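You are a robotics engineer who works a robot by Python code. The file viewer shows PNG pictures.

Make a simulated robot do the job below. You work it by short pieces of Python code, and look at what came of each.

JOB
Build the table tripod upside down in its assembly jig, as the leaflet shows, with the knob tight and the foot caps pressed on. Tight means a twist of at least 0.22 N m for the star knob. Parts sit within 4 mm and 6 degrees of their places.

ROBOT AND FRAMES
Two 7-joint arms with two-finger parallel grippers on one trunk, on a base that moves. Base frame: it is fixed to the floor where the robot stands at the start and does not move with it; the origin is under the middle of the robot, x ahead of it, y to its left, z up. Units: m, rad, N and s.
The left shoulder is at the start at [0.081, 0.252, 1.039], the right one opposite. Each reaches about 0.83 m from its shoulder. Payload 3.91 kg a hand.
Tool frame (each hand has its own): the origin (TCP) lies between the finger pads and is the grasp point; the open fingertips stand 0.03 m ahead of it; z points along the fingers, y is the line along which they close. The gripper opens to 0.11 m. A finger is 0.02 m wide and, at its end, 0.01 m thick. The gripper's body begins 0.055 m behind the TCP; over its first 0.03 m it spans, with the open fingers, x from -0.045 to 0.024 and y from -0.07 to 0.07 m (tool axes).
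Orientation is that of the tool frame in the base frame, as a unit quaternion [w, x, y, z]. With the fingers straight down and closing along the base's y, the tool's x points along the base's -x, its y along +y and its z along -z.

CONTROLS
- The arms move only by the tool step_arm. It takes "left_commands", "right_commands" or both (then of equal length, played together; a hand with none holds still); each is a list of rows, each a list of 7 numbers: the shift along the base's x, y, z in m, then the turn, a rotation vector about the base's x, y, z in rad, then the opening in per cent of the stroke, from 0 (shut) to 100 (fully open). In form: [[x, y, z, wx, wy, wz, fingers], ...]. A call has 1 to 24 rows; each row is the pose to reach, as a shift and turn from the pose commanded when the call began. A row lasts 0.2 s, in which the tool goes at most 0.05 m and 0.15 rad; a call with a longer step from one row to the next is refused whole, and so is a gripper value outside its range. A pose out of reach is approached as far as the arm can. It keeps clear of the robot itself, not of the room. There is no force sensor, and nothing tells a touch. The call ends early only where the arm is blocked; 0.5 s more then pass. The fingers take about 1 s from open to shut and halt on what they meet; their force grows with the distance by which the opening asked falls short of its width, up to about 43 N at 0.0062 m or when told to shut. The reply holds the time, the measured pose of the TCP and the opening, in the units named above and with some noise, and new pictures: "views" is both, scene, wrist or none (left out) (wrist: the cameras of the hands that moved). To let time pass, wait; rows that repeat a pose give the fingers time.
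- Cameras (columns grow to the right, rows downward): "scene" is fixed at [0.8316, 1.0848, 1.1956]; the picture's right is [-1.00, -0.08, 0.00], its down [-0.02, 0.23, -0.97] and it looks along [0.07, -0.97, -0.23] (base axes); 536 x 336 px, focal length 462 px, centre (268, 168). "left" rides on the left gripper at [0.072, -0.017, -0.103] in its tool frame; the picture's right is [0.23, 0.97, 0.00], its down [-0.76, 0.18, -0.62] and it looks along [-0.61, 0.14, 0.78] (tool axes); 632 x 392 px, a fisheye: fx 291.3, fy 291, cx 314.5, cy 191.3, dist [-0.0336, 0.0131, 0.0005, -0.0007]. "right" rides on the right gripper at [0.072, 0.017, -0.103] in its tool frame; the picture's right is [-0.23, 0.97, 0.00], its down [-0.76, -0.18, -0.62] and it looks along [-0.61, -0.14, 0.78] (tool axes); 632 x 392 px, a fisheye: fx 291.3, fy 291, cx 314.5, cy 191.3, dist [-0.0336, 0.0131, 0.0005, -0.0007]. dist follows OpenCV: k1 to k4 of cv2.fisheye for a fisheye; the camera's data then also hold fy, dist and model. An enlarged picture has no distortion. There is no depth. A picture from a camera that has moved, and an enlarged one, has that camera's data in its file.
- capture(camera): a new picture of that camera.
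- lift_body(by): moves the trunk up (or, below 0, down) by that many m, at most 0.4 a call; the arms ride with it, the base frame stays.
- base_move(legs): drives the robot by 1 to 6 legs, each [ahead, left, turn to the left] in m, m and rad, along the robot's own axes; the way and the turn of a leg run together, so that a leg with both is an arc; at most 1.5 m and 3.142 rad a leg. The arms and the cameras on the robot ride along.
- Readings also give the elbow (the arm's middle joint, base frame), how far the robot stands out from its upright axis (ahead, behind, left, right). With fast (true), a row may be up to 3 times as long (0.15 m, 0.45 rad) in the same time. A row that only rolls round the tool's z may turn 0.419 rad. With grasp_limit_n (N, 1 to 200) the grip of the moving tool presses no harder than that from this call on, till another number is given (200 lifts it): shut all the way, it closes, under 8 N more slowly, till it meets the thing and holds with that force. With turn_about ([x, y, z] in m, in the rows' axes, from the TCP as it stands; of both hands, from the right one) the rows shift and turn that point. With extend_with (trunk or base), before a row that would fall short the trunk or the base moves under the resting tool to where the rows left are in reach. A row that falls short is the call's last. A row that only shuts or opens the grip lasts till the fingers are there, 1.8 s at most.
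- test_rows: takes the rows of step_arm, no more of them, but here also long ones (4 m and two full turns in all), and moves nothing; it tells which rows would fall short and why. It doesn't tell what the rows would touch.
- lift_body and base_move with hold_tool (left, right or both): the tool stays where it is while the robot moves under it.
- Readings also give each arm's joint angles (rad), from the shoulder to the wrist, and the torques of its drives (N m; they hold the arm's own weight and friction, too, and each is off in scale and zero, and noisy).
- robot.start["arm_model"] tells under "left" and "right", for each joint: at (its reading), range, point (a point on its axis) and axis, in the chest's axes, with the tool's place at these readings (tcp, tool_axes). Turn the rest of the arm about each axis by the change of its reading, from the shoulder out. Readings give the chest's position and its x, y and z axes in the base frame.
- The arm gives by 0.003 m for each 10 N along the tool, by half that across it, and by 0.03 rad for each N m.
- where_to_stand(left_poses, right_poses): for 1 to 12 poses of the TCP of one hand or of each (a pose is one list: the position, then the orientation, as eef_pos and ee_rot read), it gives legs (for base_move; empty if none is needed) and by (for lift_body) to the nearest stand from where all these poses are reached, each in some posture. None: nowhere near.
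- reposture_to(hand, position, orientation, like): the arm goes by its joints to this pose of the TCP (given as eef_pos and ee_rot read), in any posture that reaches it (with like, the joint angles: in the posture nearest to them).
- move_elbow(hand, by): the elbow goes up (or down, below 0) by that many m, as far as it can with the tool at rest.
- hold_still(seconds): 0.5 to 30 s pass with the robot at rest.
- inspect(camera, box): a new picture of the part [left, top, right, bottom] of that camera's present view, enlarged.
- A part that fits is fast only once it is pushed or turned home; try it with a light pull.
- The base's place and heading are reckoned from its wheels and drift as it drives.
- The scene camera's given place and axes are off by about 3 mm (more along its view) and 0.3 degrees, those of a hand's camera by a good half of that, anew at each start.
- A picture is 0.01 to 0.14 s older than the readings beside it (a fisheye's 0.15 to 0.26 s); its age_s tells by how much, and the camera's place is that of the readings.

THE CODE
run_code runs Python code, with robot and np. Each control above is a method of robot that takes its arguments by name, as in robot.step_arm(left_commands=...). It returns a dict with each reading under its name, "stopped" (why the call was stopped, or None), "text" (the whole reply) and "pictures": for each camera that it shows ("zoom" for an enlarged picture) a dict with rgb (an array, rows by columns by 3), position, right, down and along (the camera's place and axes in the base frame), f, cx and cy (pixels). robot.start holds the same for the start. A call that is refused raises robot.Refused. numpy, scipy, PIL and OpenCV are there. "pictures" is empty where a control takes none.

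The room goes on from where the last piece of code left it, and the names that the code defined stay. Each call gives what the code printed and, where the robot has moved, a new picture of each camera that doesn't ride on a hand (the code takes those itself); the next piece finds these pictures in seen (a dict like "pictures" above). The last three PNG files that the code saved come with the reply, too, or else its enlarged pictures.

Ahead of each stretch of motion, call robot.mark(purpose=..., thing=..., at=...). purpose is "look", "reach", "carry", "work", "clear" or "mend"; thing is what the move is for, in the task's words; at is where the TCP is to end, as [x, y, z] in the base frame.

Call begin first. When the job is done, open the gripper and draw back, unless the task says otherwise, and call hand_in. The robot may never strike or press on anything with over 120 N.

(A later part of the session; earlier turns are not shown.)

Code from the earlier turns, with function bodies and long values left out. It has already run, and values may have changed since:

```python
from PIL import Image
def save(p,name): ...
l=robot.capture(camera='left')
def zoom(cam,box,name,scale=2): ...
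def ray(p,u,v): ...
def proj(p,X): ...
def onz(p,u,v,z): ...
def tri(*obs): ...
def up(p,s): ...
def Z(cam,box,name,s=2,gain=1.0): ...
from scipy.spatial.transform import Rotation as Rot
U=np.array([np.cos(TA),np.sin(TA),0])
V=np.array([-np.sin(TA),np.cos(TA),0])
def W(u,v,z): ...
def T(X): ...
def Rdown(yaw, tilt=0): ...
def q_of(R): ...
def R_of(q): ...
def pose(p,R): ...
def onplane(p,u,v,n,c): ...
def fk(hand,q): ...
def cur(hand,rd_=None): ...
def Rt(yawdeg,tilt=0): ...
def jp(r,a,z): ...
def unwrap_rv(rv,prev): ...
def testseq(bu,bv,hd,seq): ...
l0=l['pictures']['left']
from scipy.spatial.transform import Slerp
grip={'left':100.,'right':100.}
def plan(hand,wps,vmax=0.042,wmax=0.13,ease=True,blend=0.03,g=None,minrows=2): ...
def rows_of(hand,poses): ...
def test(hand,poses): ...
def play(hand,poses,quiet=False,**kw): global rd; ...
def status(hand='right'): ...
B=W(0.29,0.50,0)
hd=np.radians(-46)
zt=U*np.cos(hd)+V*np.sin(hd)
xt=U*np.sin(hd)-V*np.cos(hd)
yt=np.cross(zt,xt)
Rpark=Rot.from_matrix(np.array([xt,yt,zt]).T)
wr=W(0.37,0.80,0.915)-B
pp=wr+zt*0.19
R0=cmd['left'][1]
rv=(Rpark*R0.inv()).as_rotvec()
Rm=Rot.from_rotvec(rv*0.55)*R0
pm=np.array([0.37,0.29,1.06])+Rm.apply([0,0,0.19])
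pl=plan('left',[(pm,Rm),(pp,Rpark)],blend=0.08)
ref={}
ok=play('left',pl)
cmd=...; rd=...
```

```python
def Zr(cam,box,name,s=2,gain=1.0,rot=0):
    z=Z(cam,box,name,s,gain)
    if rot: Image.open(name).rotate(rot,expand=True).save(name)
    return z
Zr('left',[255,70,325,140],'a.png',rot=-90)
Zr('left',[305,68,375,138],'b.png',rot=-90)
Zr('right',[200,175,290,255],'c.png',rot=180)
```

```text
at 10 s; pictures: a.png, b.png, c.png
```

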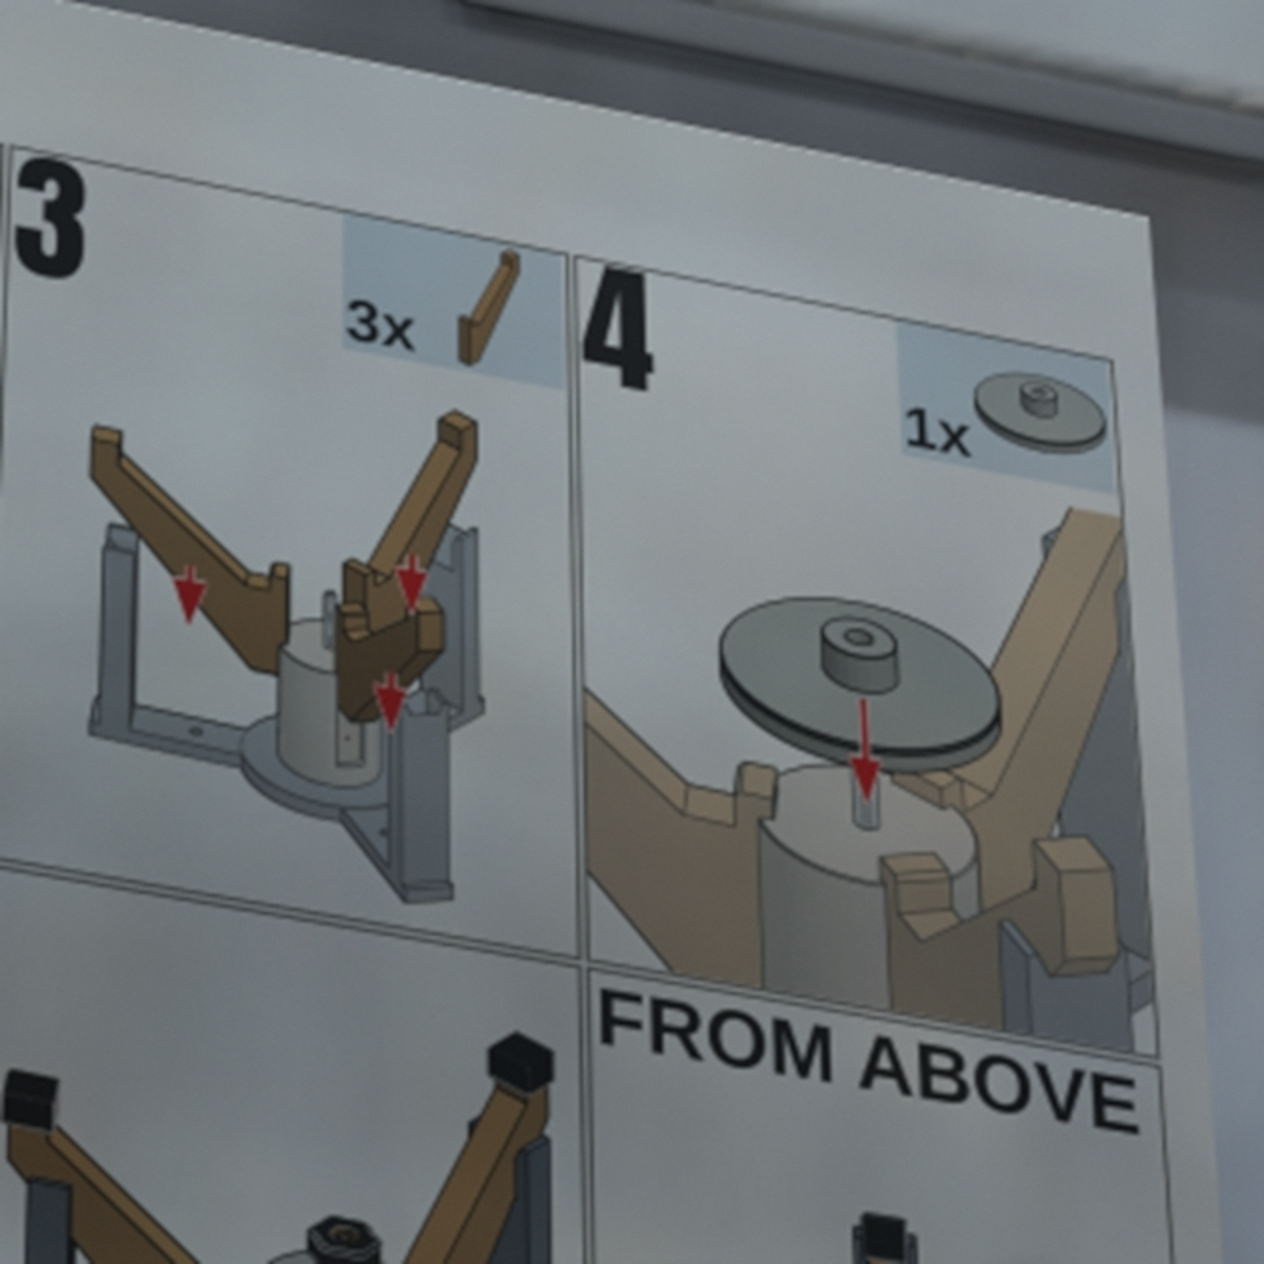

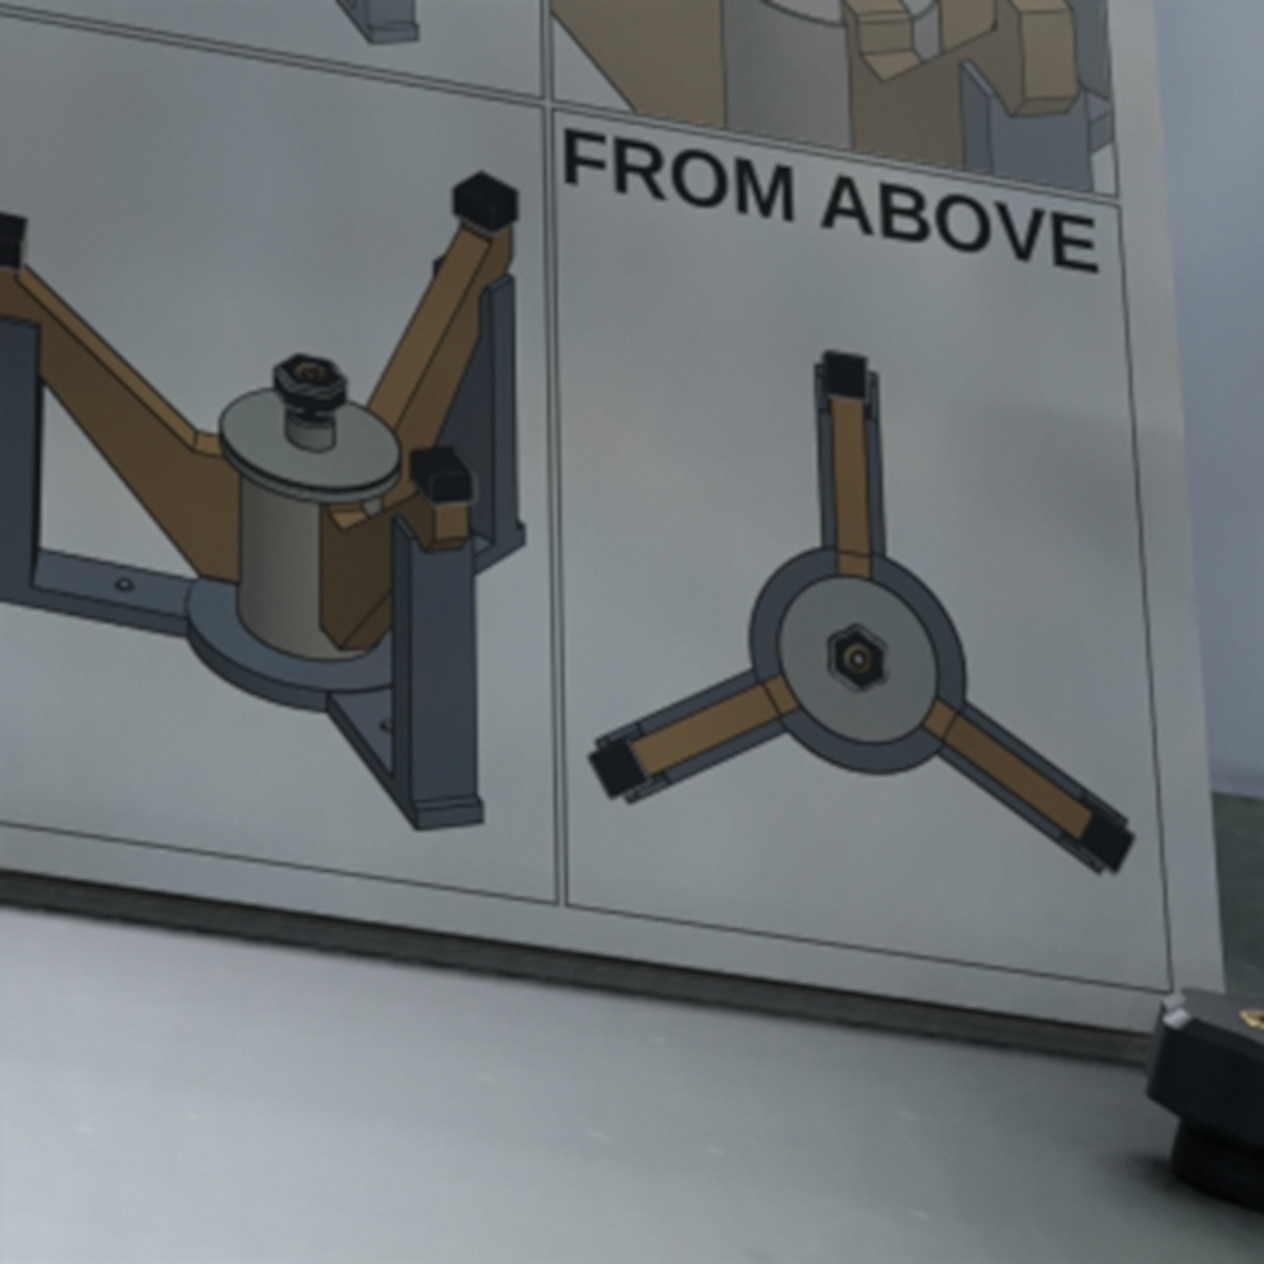

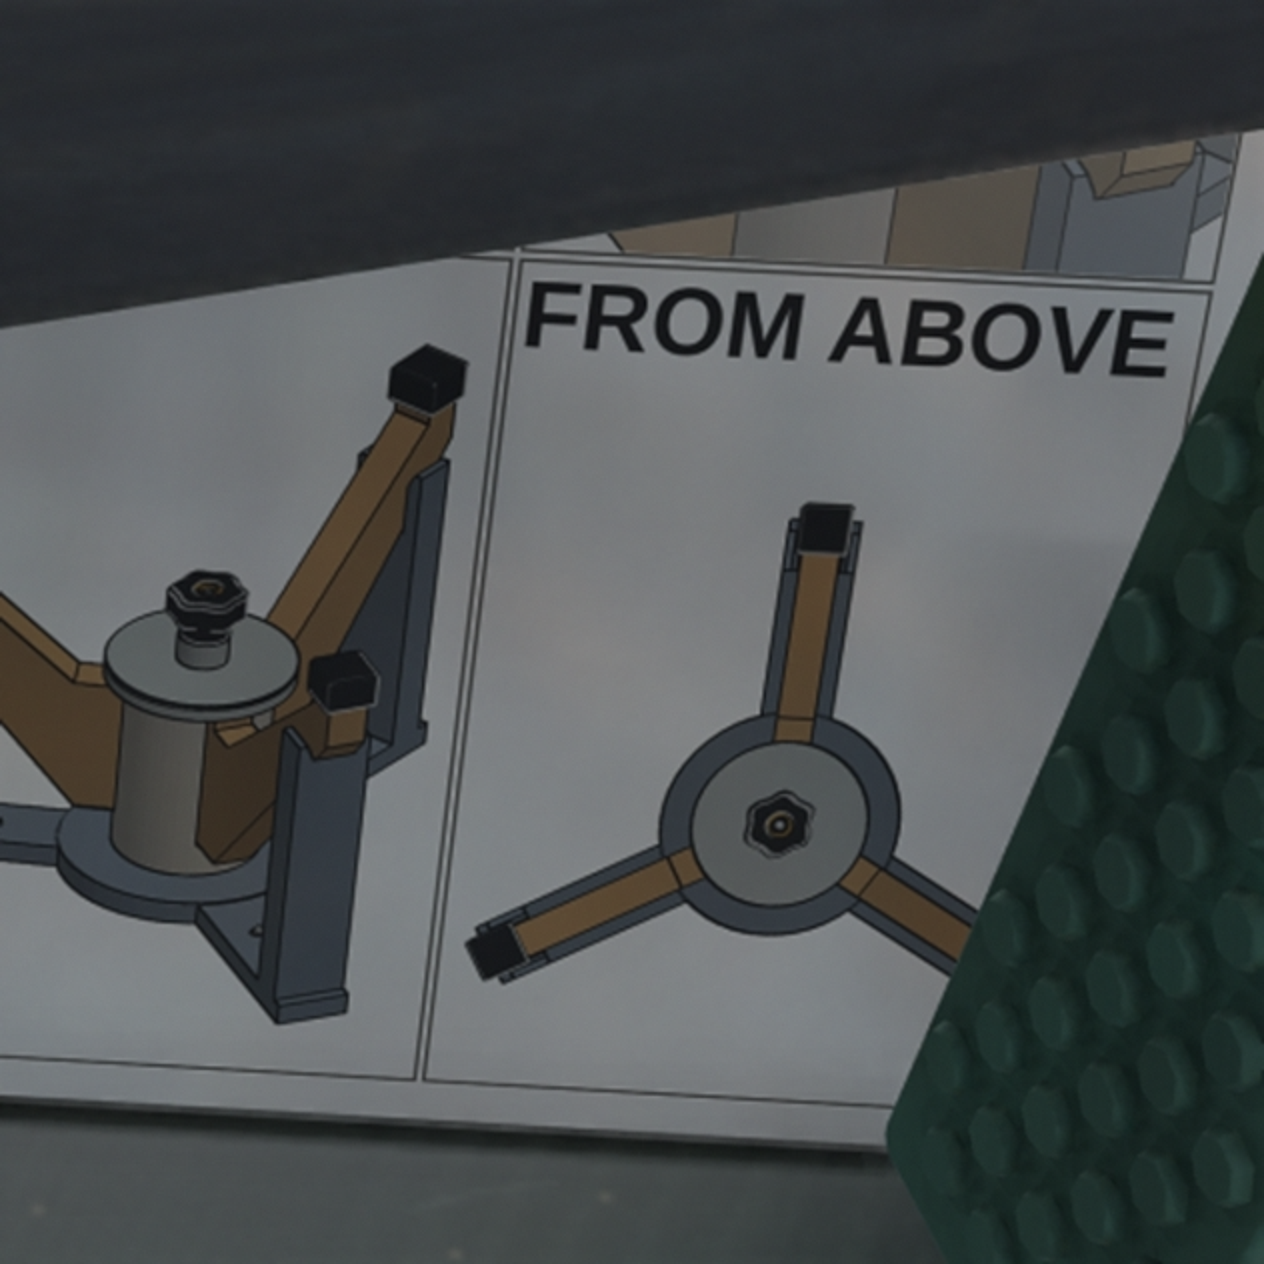

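```python
r0J=Z('right',[300,10,440,150],'a.png')
r0H=Z('right',[110,0,230,70],'b.png')
r0R=Z('right',[95,80,255,230],'c.png')
print(r0J['position'],r0J['right'],r0J['down'],r0J['along'])
```

```text
[0.7528 0.2563 1.2479] [ 0.2285  0.9736 -0.    ] [ 0.7593 -0.1783  0.6258] [ 0.6093 -0.1431 -0.7799]
at 10 s; pictures: a.png, b.png, c.png
```

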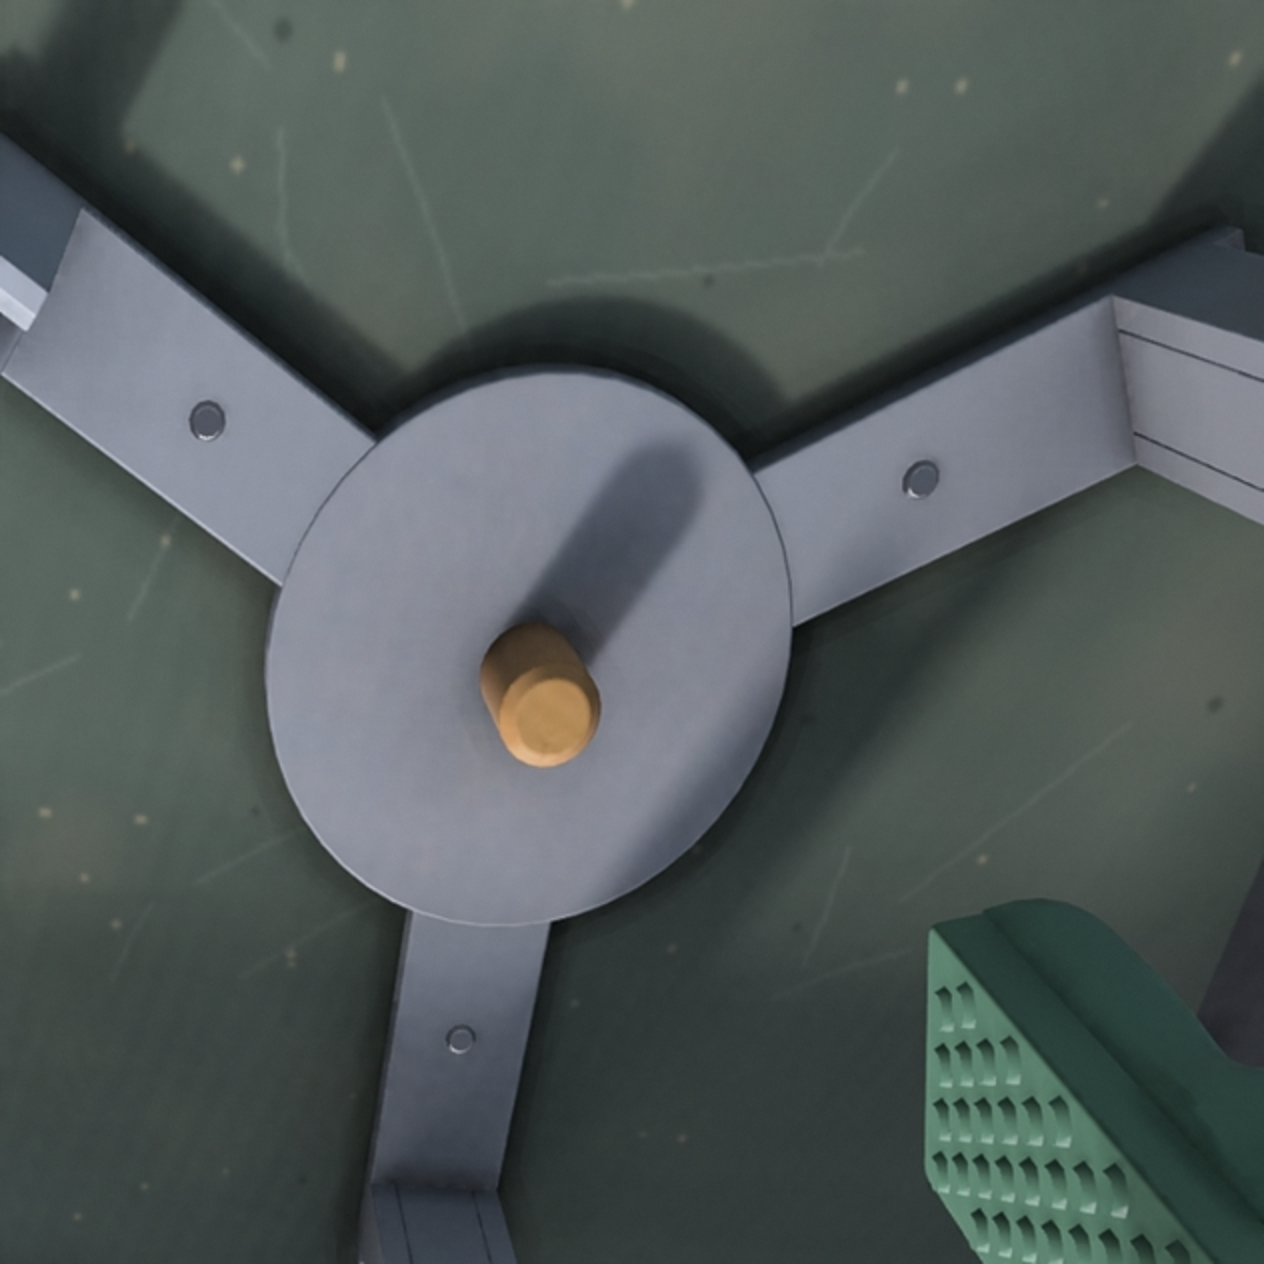

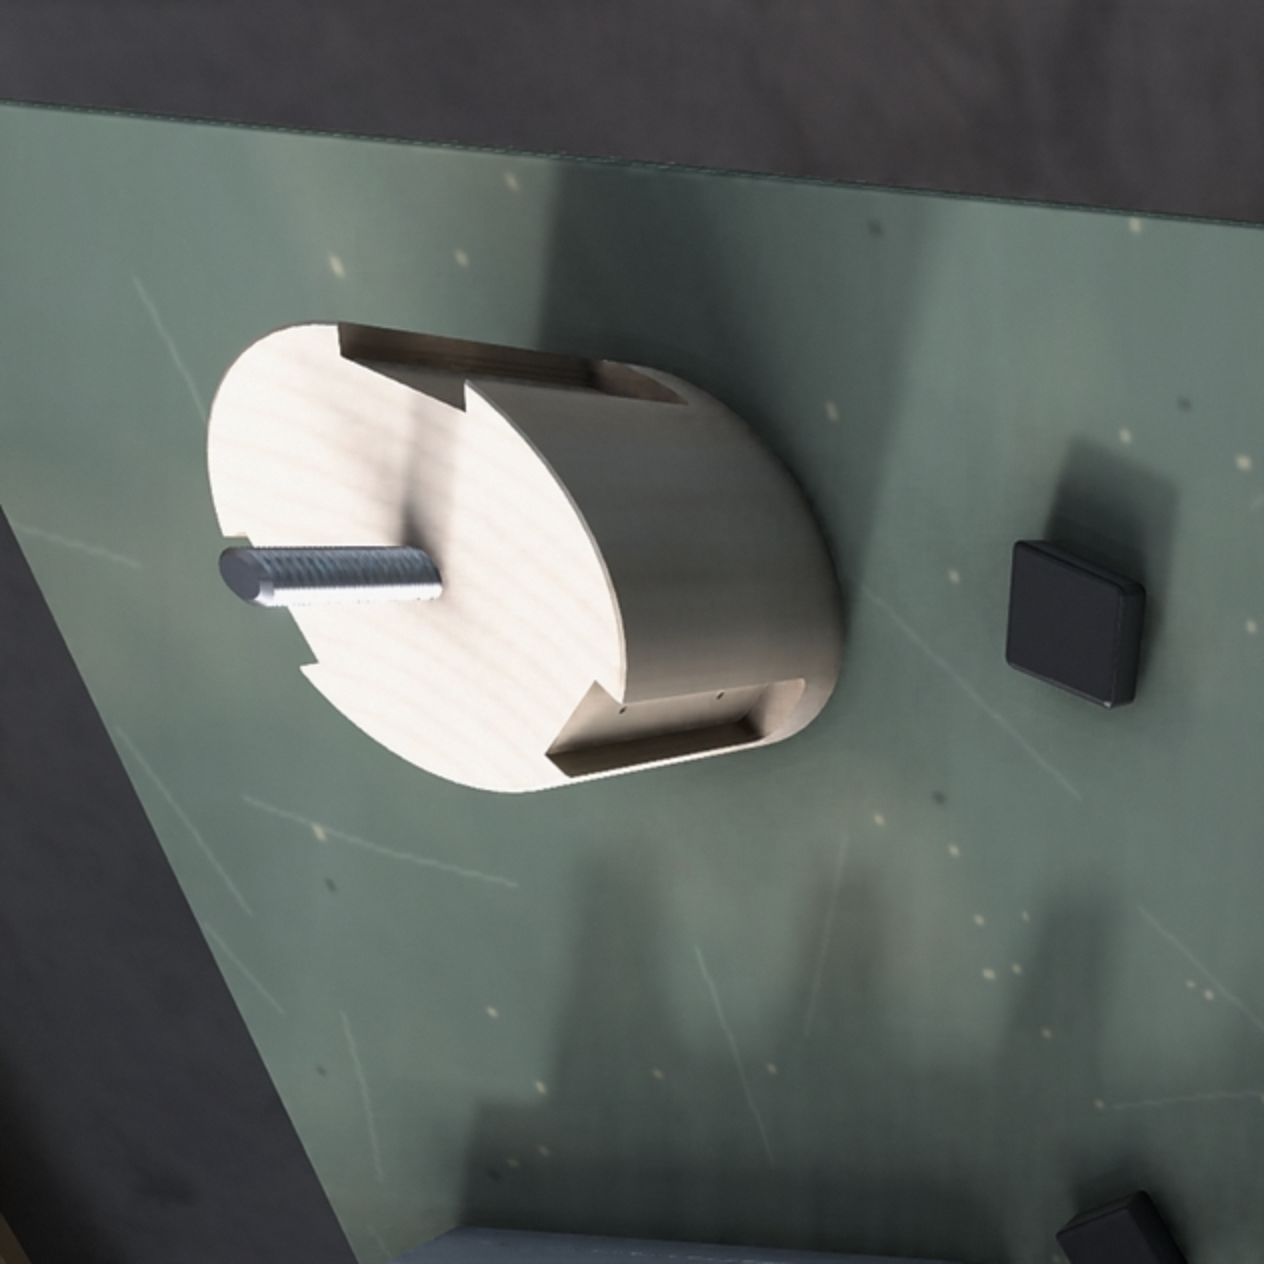

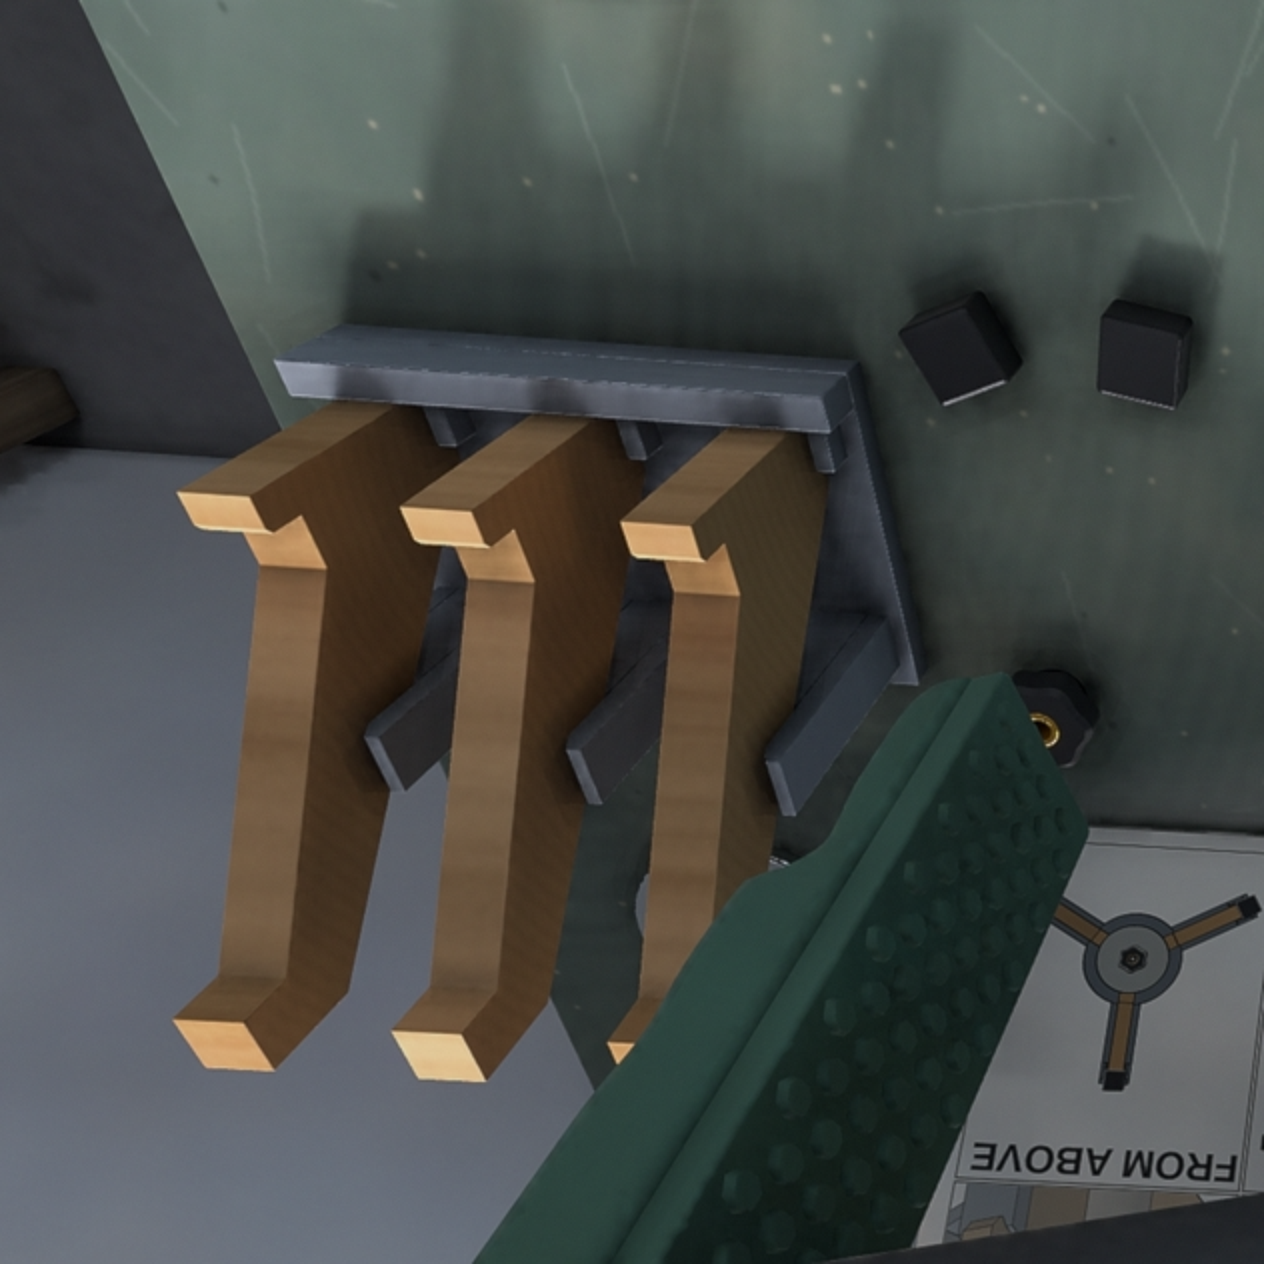

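```python
l0J=Z('left',[345,95,435,215],'a.png')
l0B=Z('left',[305,10,440,80],'b.png')
l0A=Z('left',[270,135,350,245],'c.png')
print(l0J['position'],l0J['right'],l0J['down'],l0J['along'])
```

```text
[0.5603 0.554  0.9339] [-0.2029 -0.1029 -0.9738] [ 0.397   0.9005 -0.1779] [ 0.8951 -0.4227 -0.1418]
at 10 s; pictures: a.png, b.png, c.png
```

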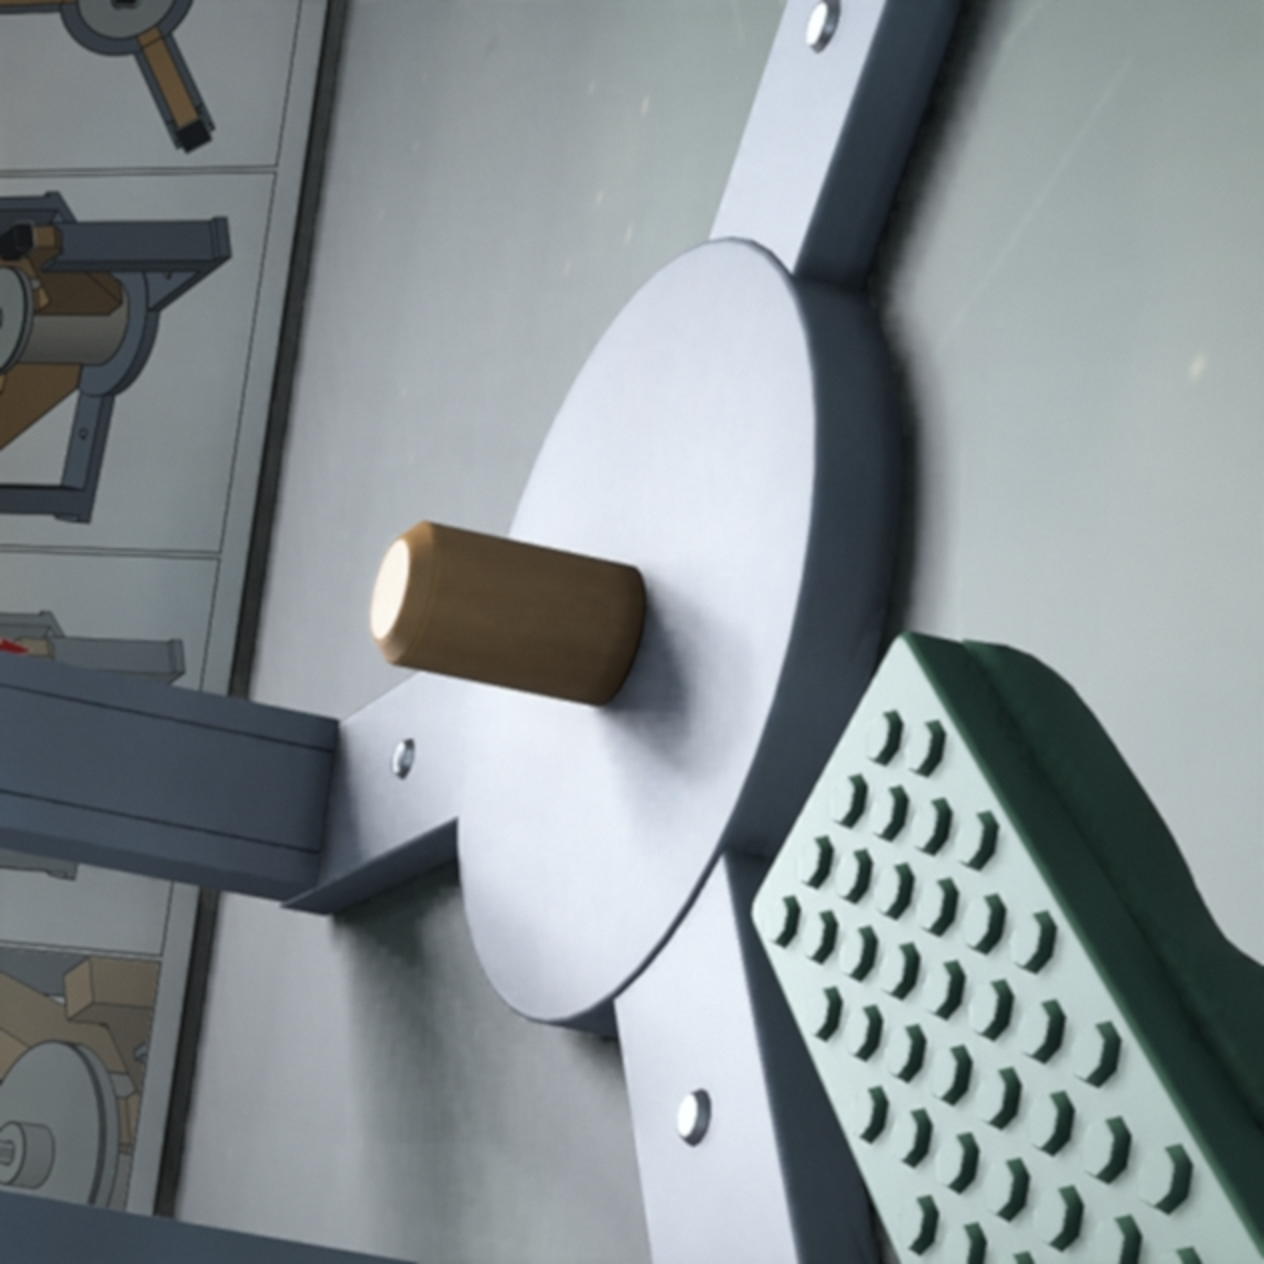

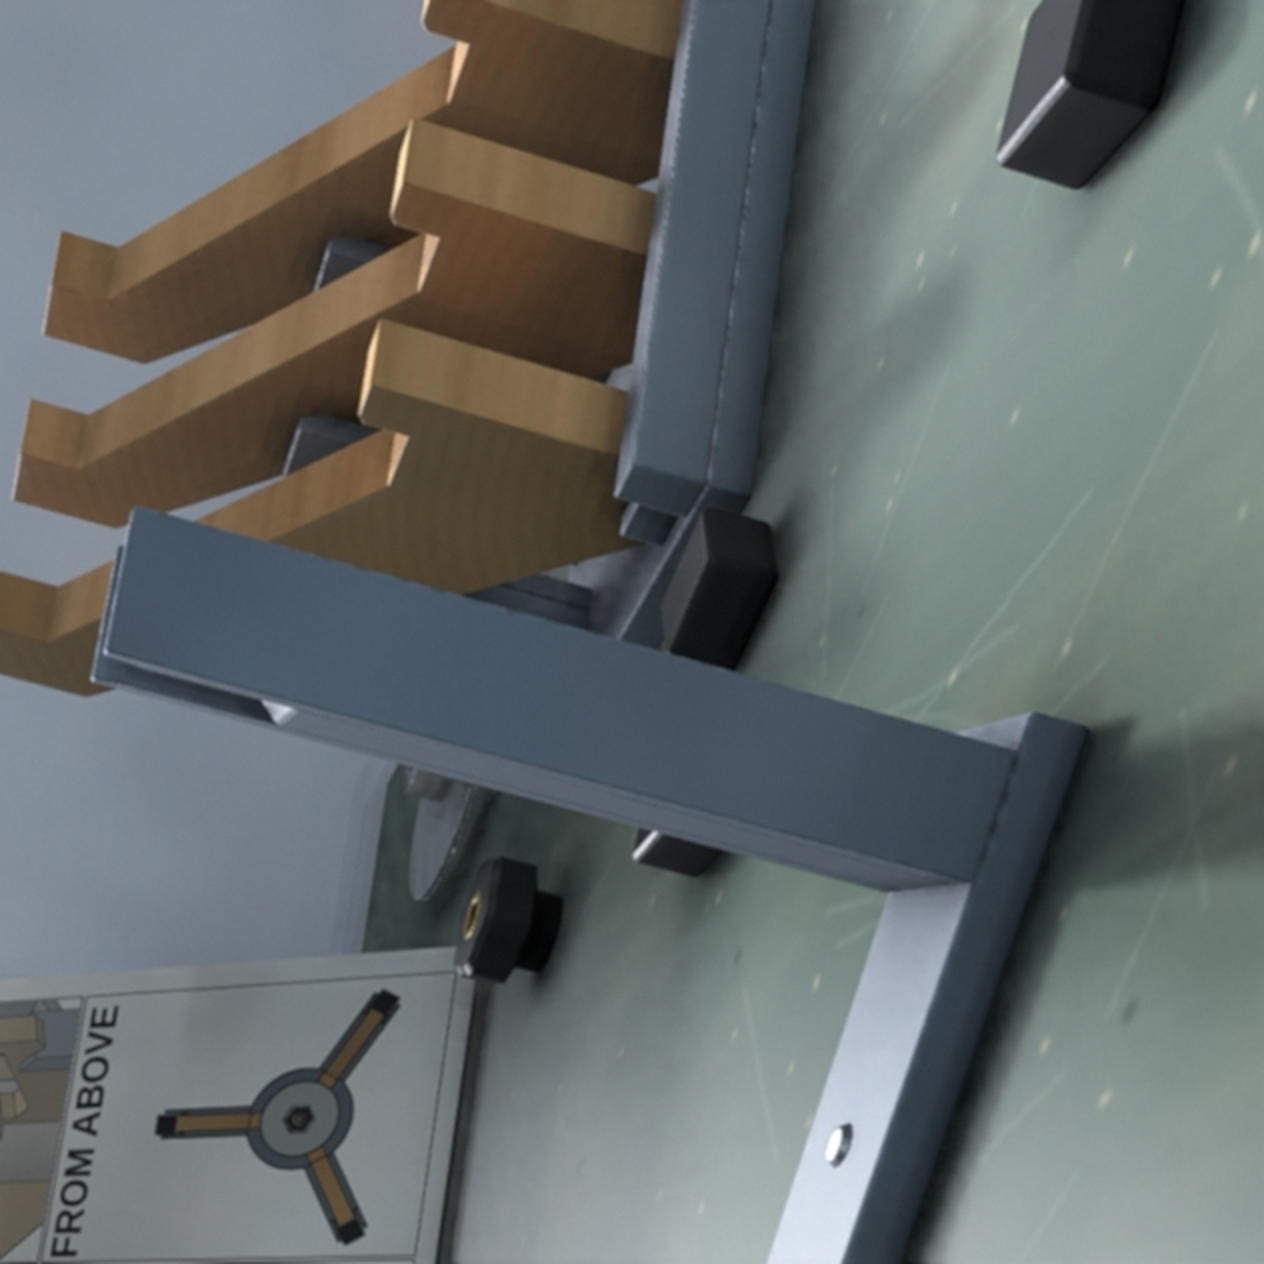

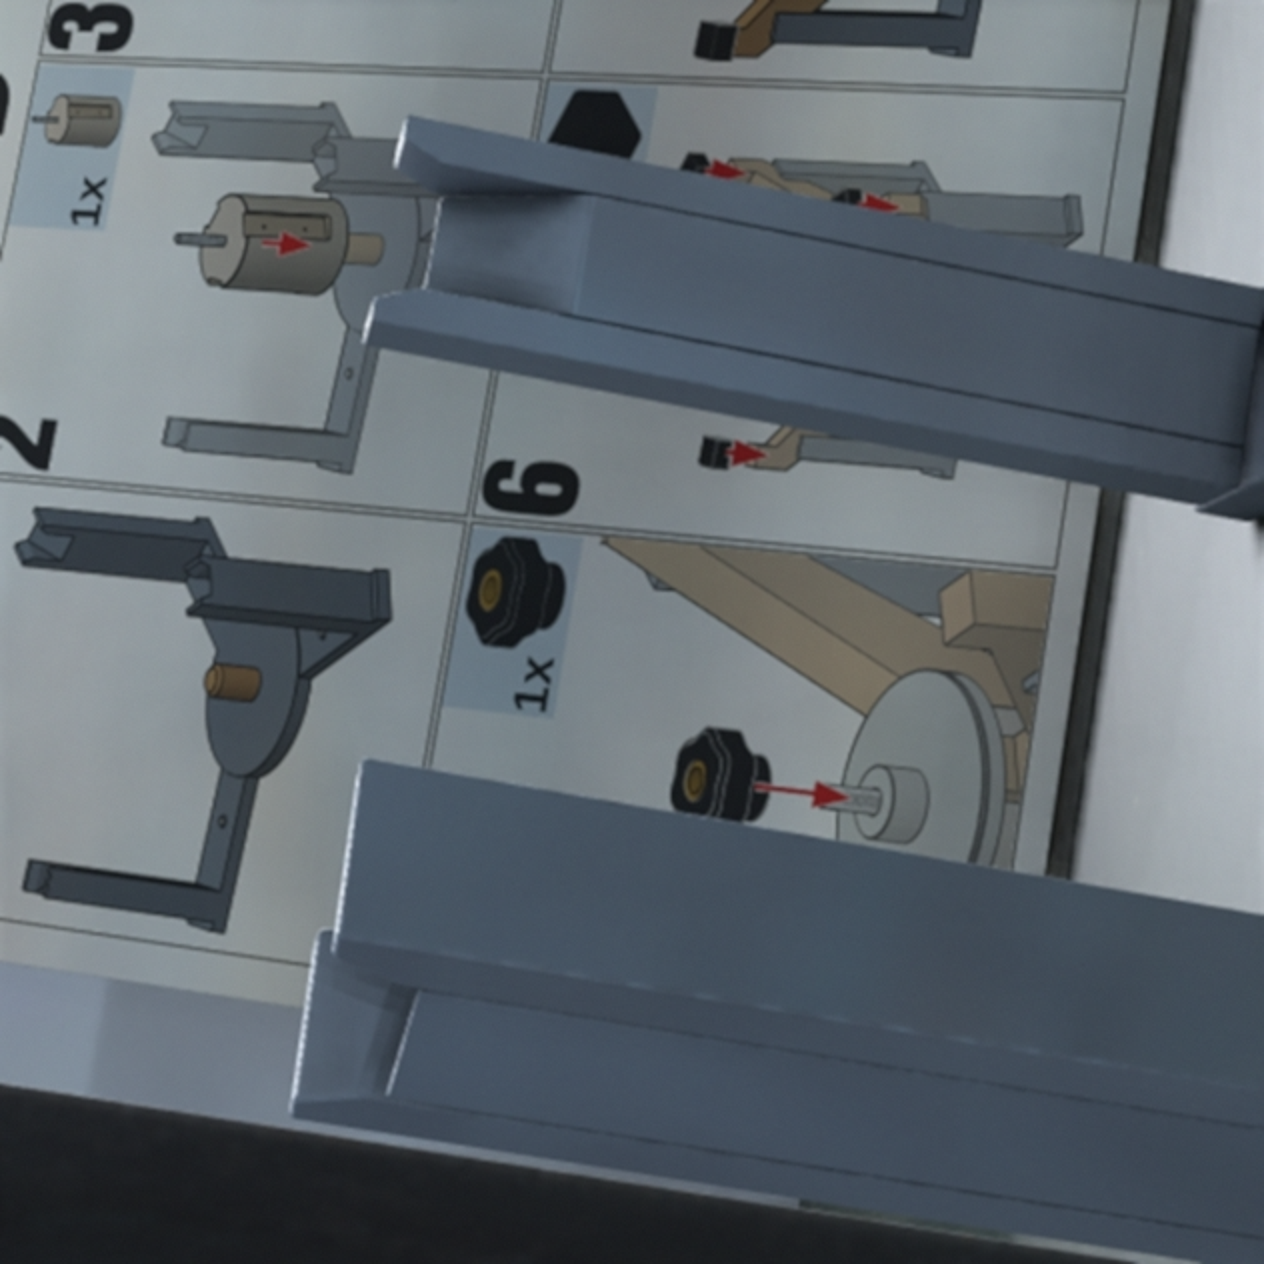

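```python
r0B=Z('right',[258,0,328,65],'a.png')
r0C=Z('right',[430,20,500,90],'b.png')
r0A=Z('right',[328,135,398,205],'c.png')
```

```text
at 10 s; pictures: a.png, b.png, c.png
```

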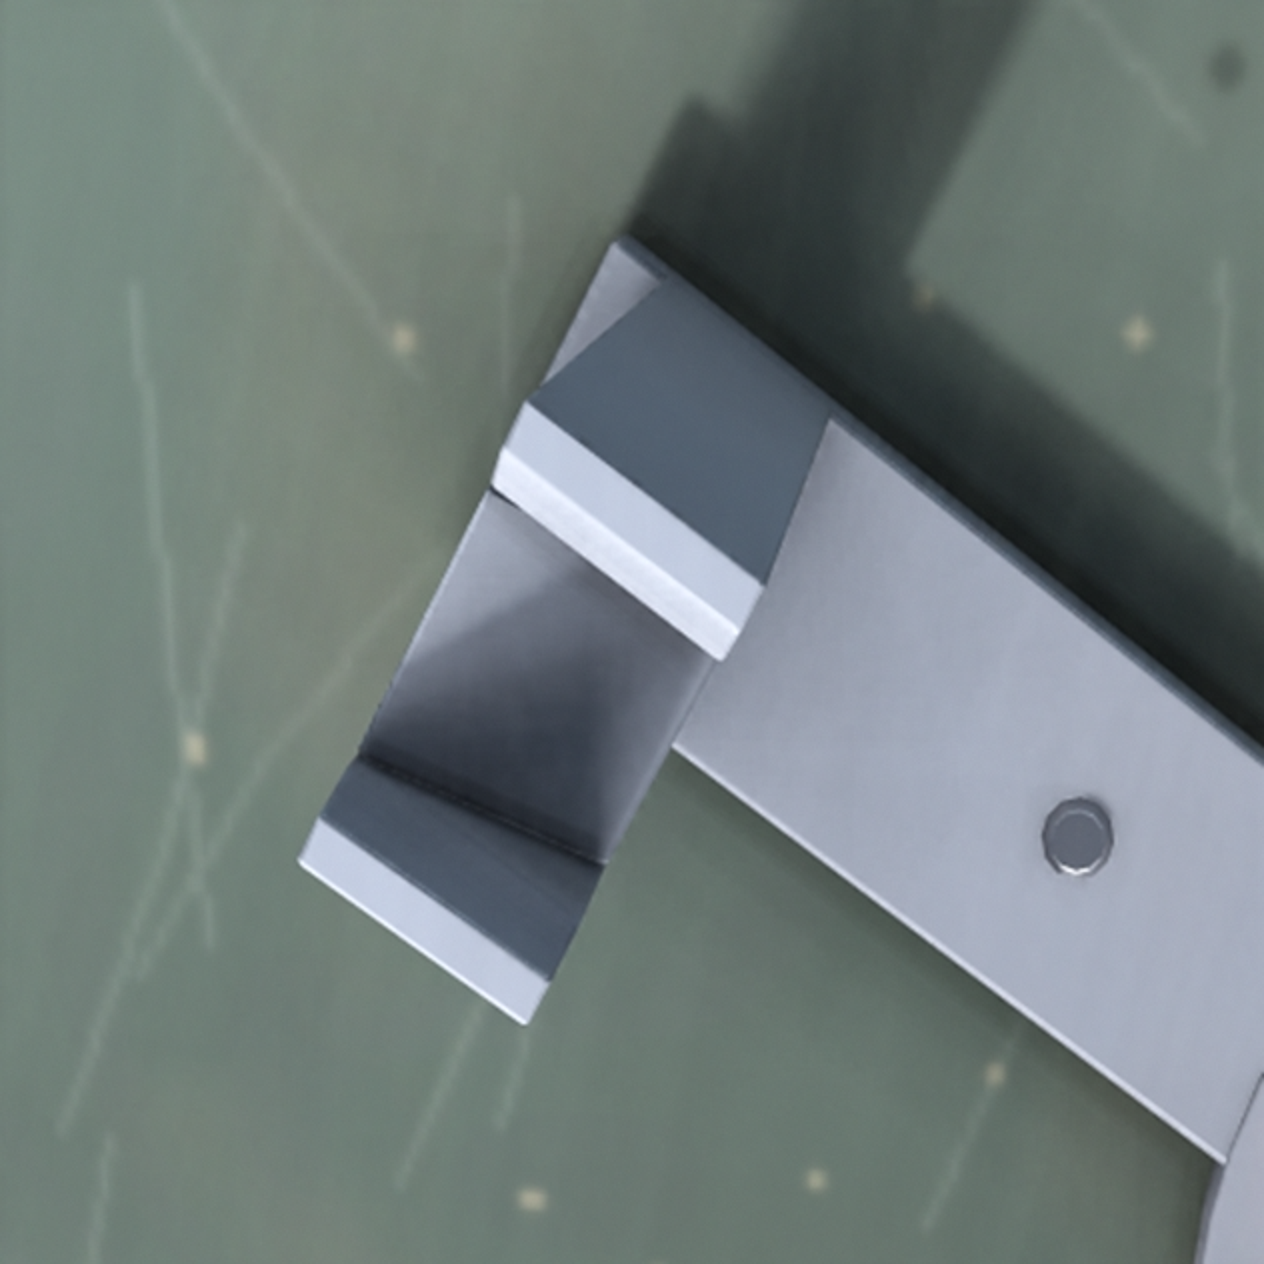

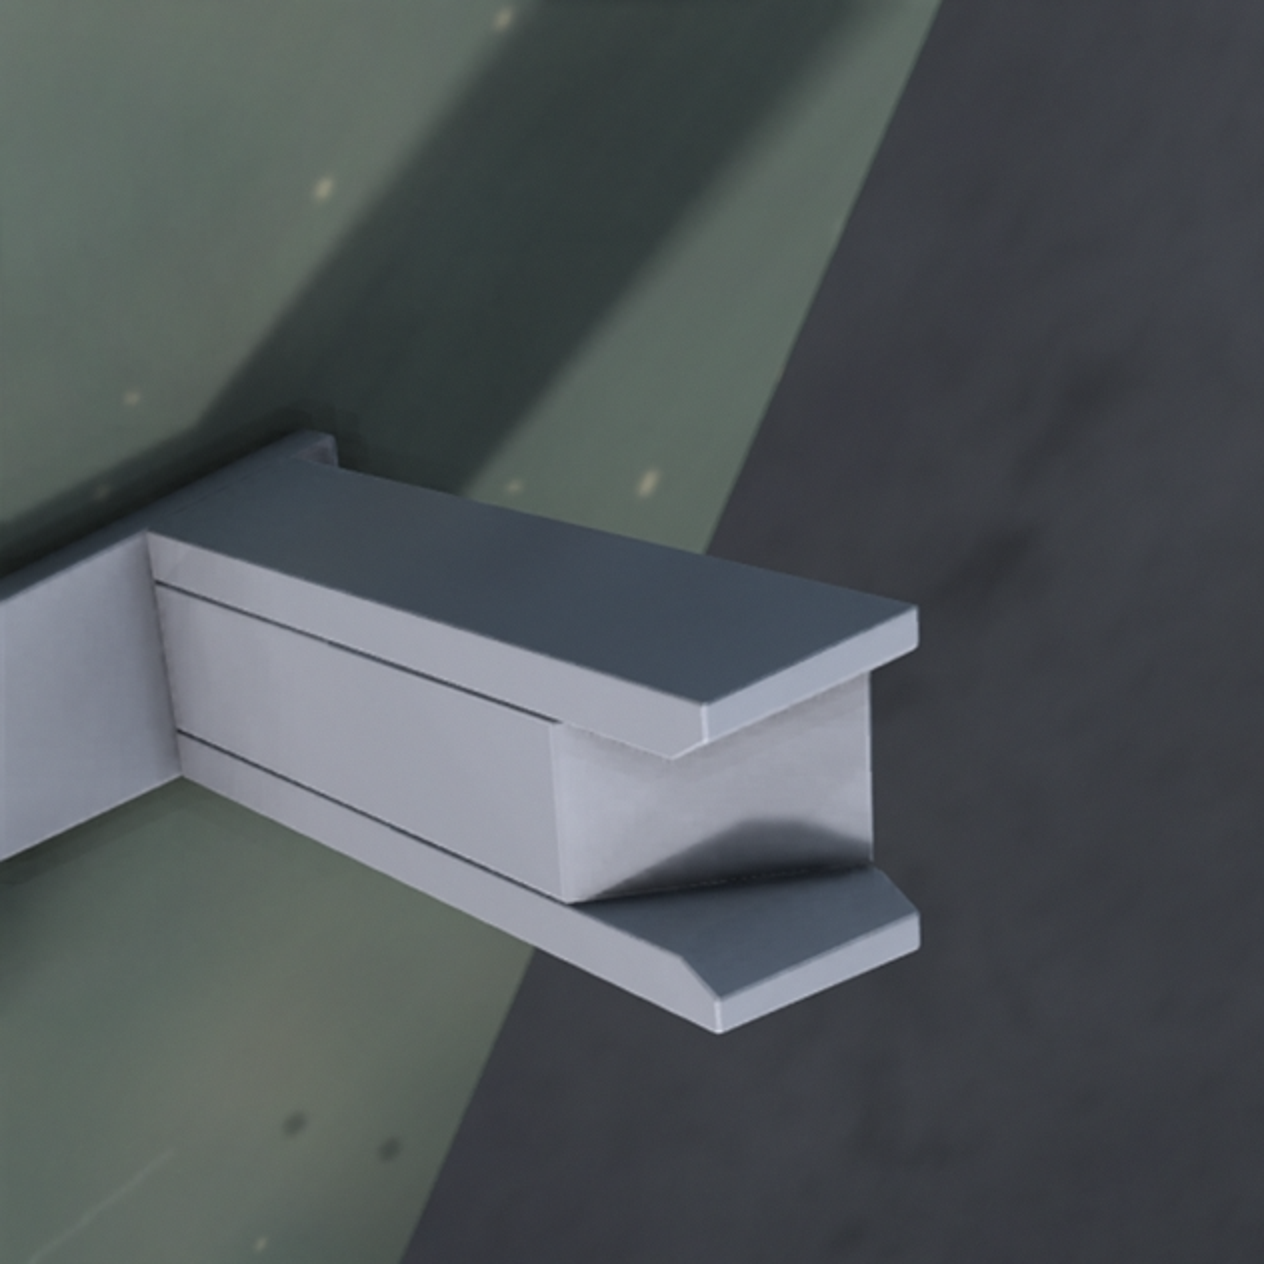

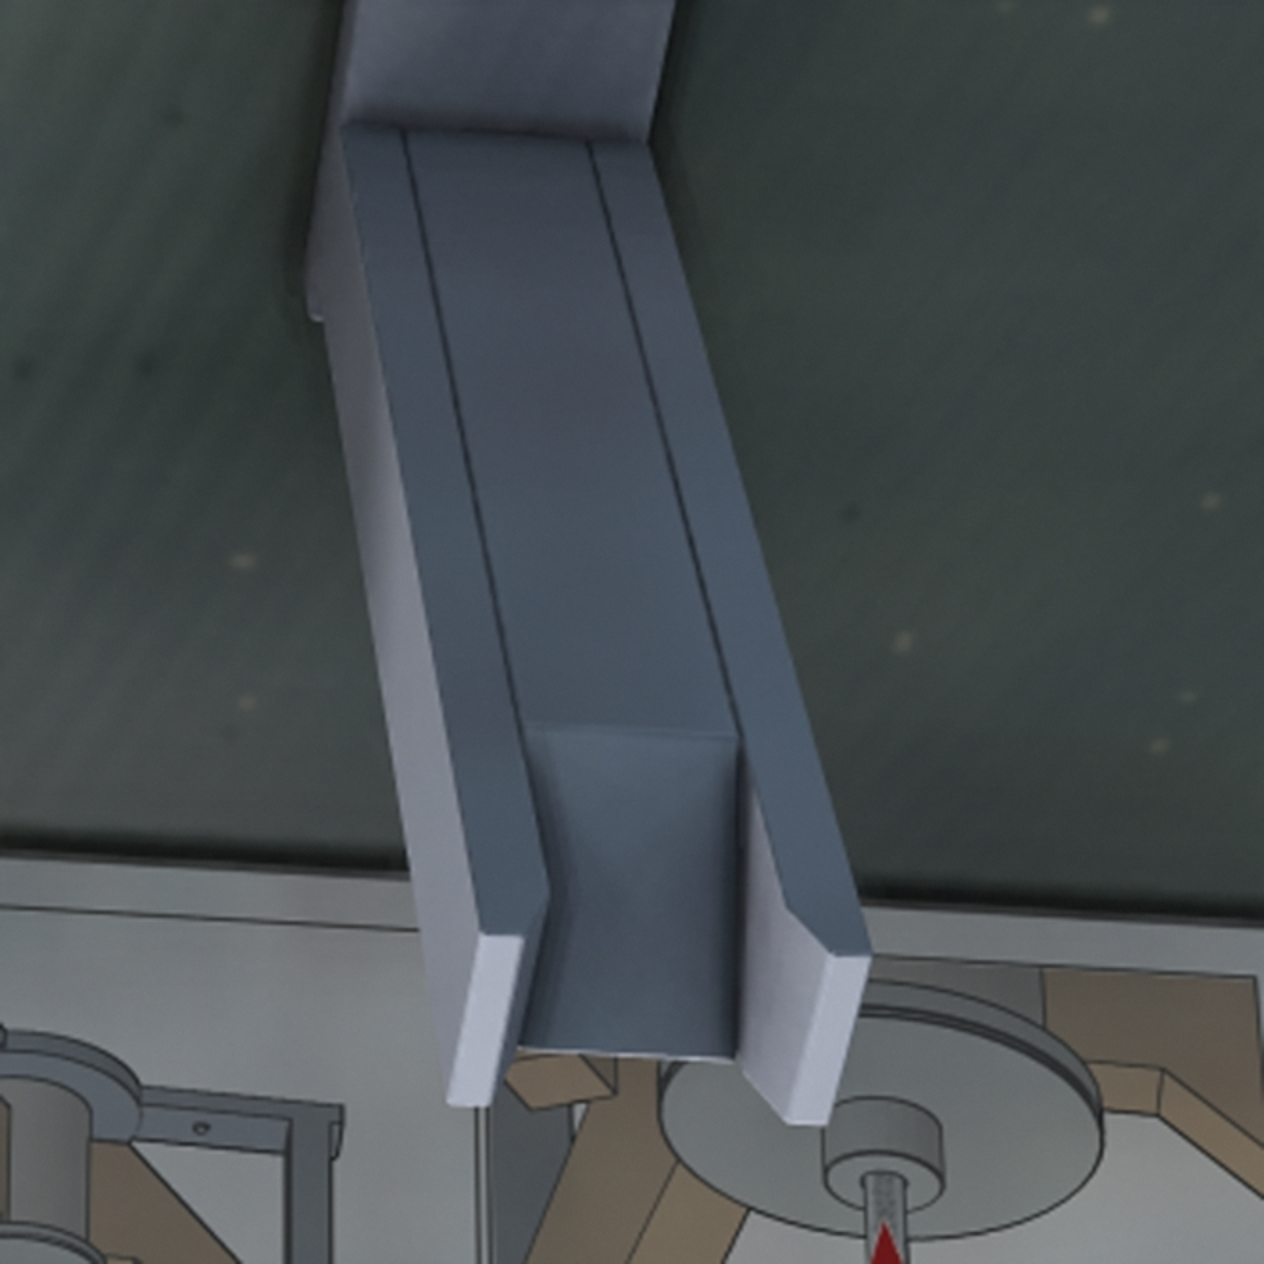

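```python
s0B=Z('scene',[285,188,375,244],'a.png',gain=1.2)
s0C=Z('scene',[245,230,335,286],'b.png',gain=1.2)
s0A=Z('scene',[170,192,260,248],'c.png',gain=1.2)
```

```text
at 10 s; pictures: a.png, b.png, c.png
```

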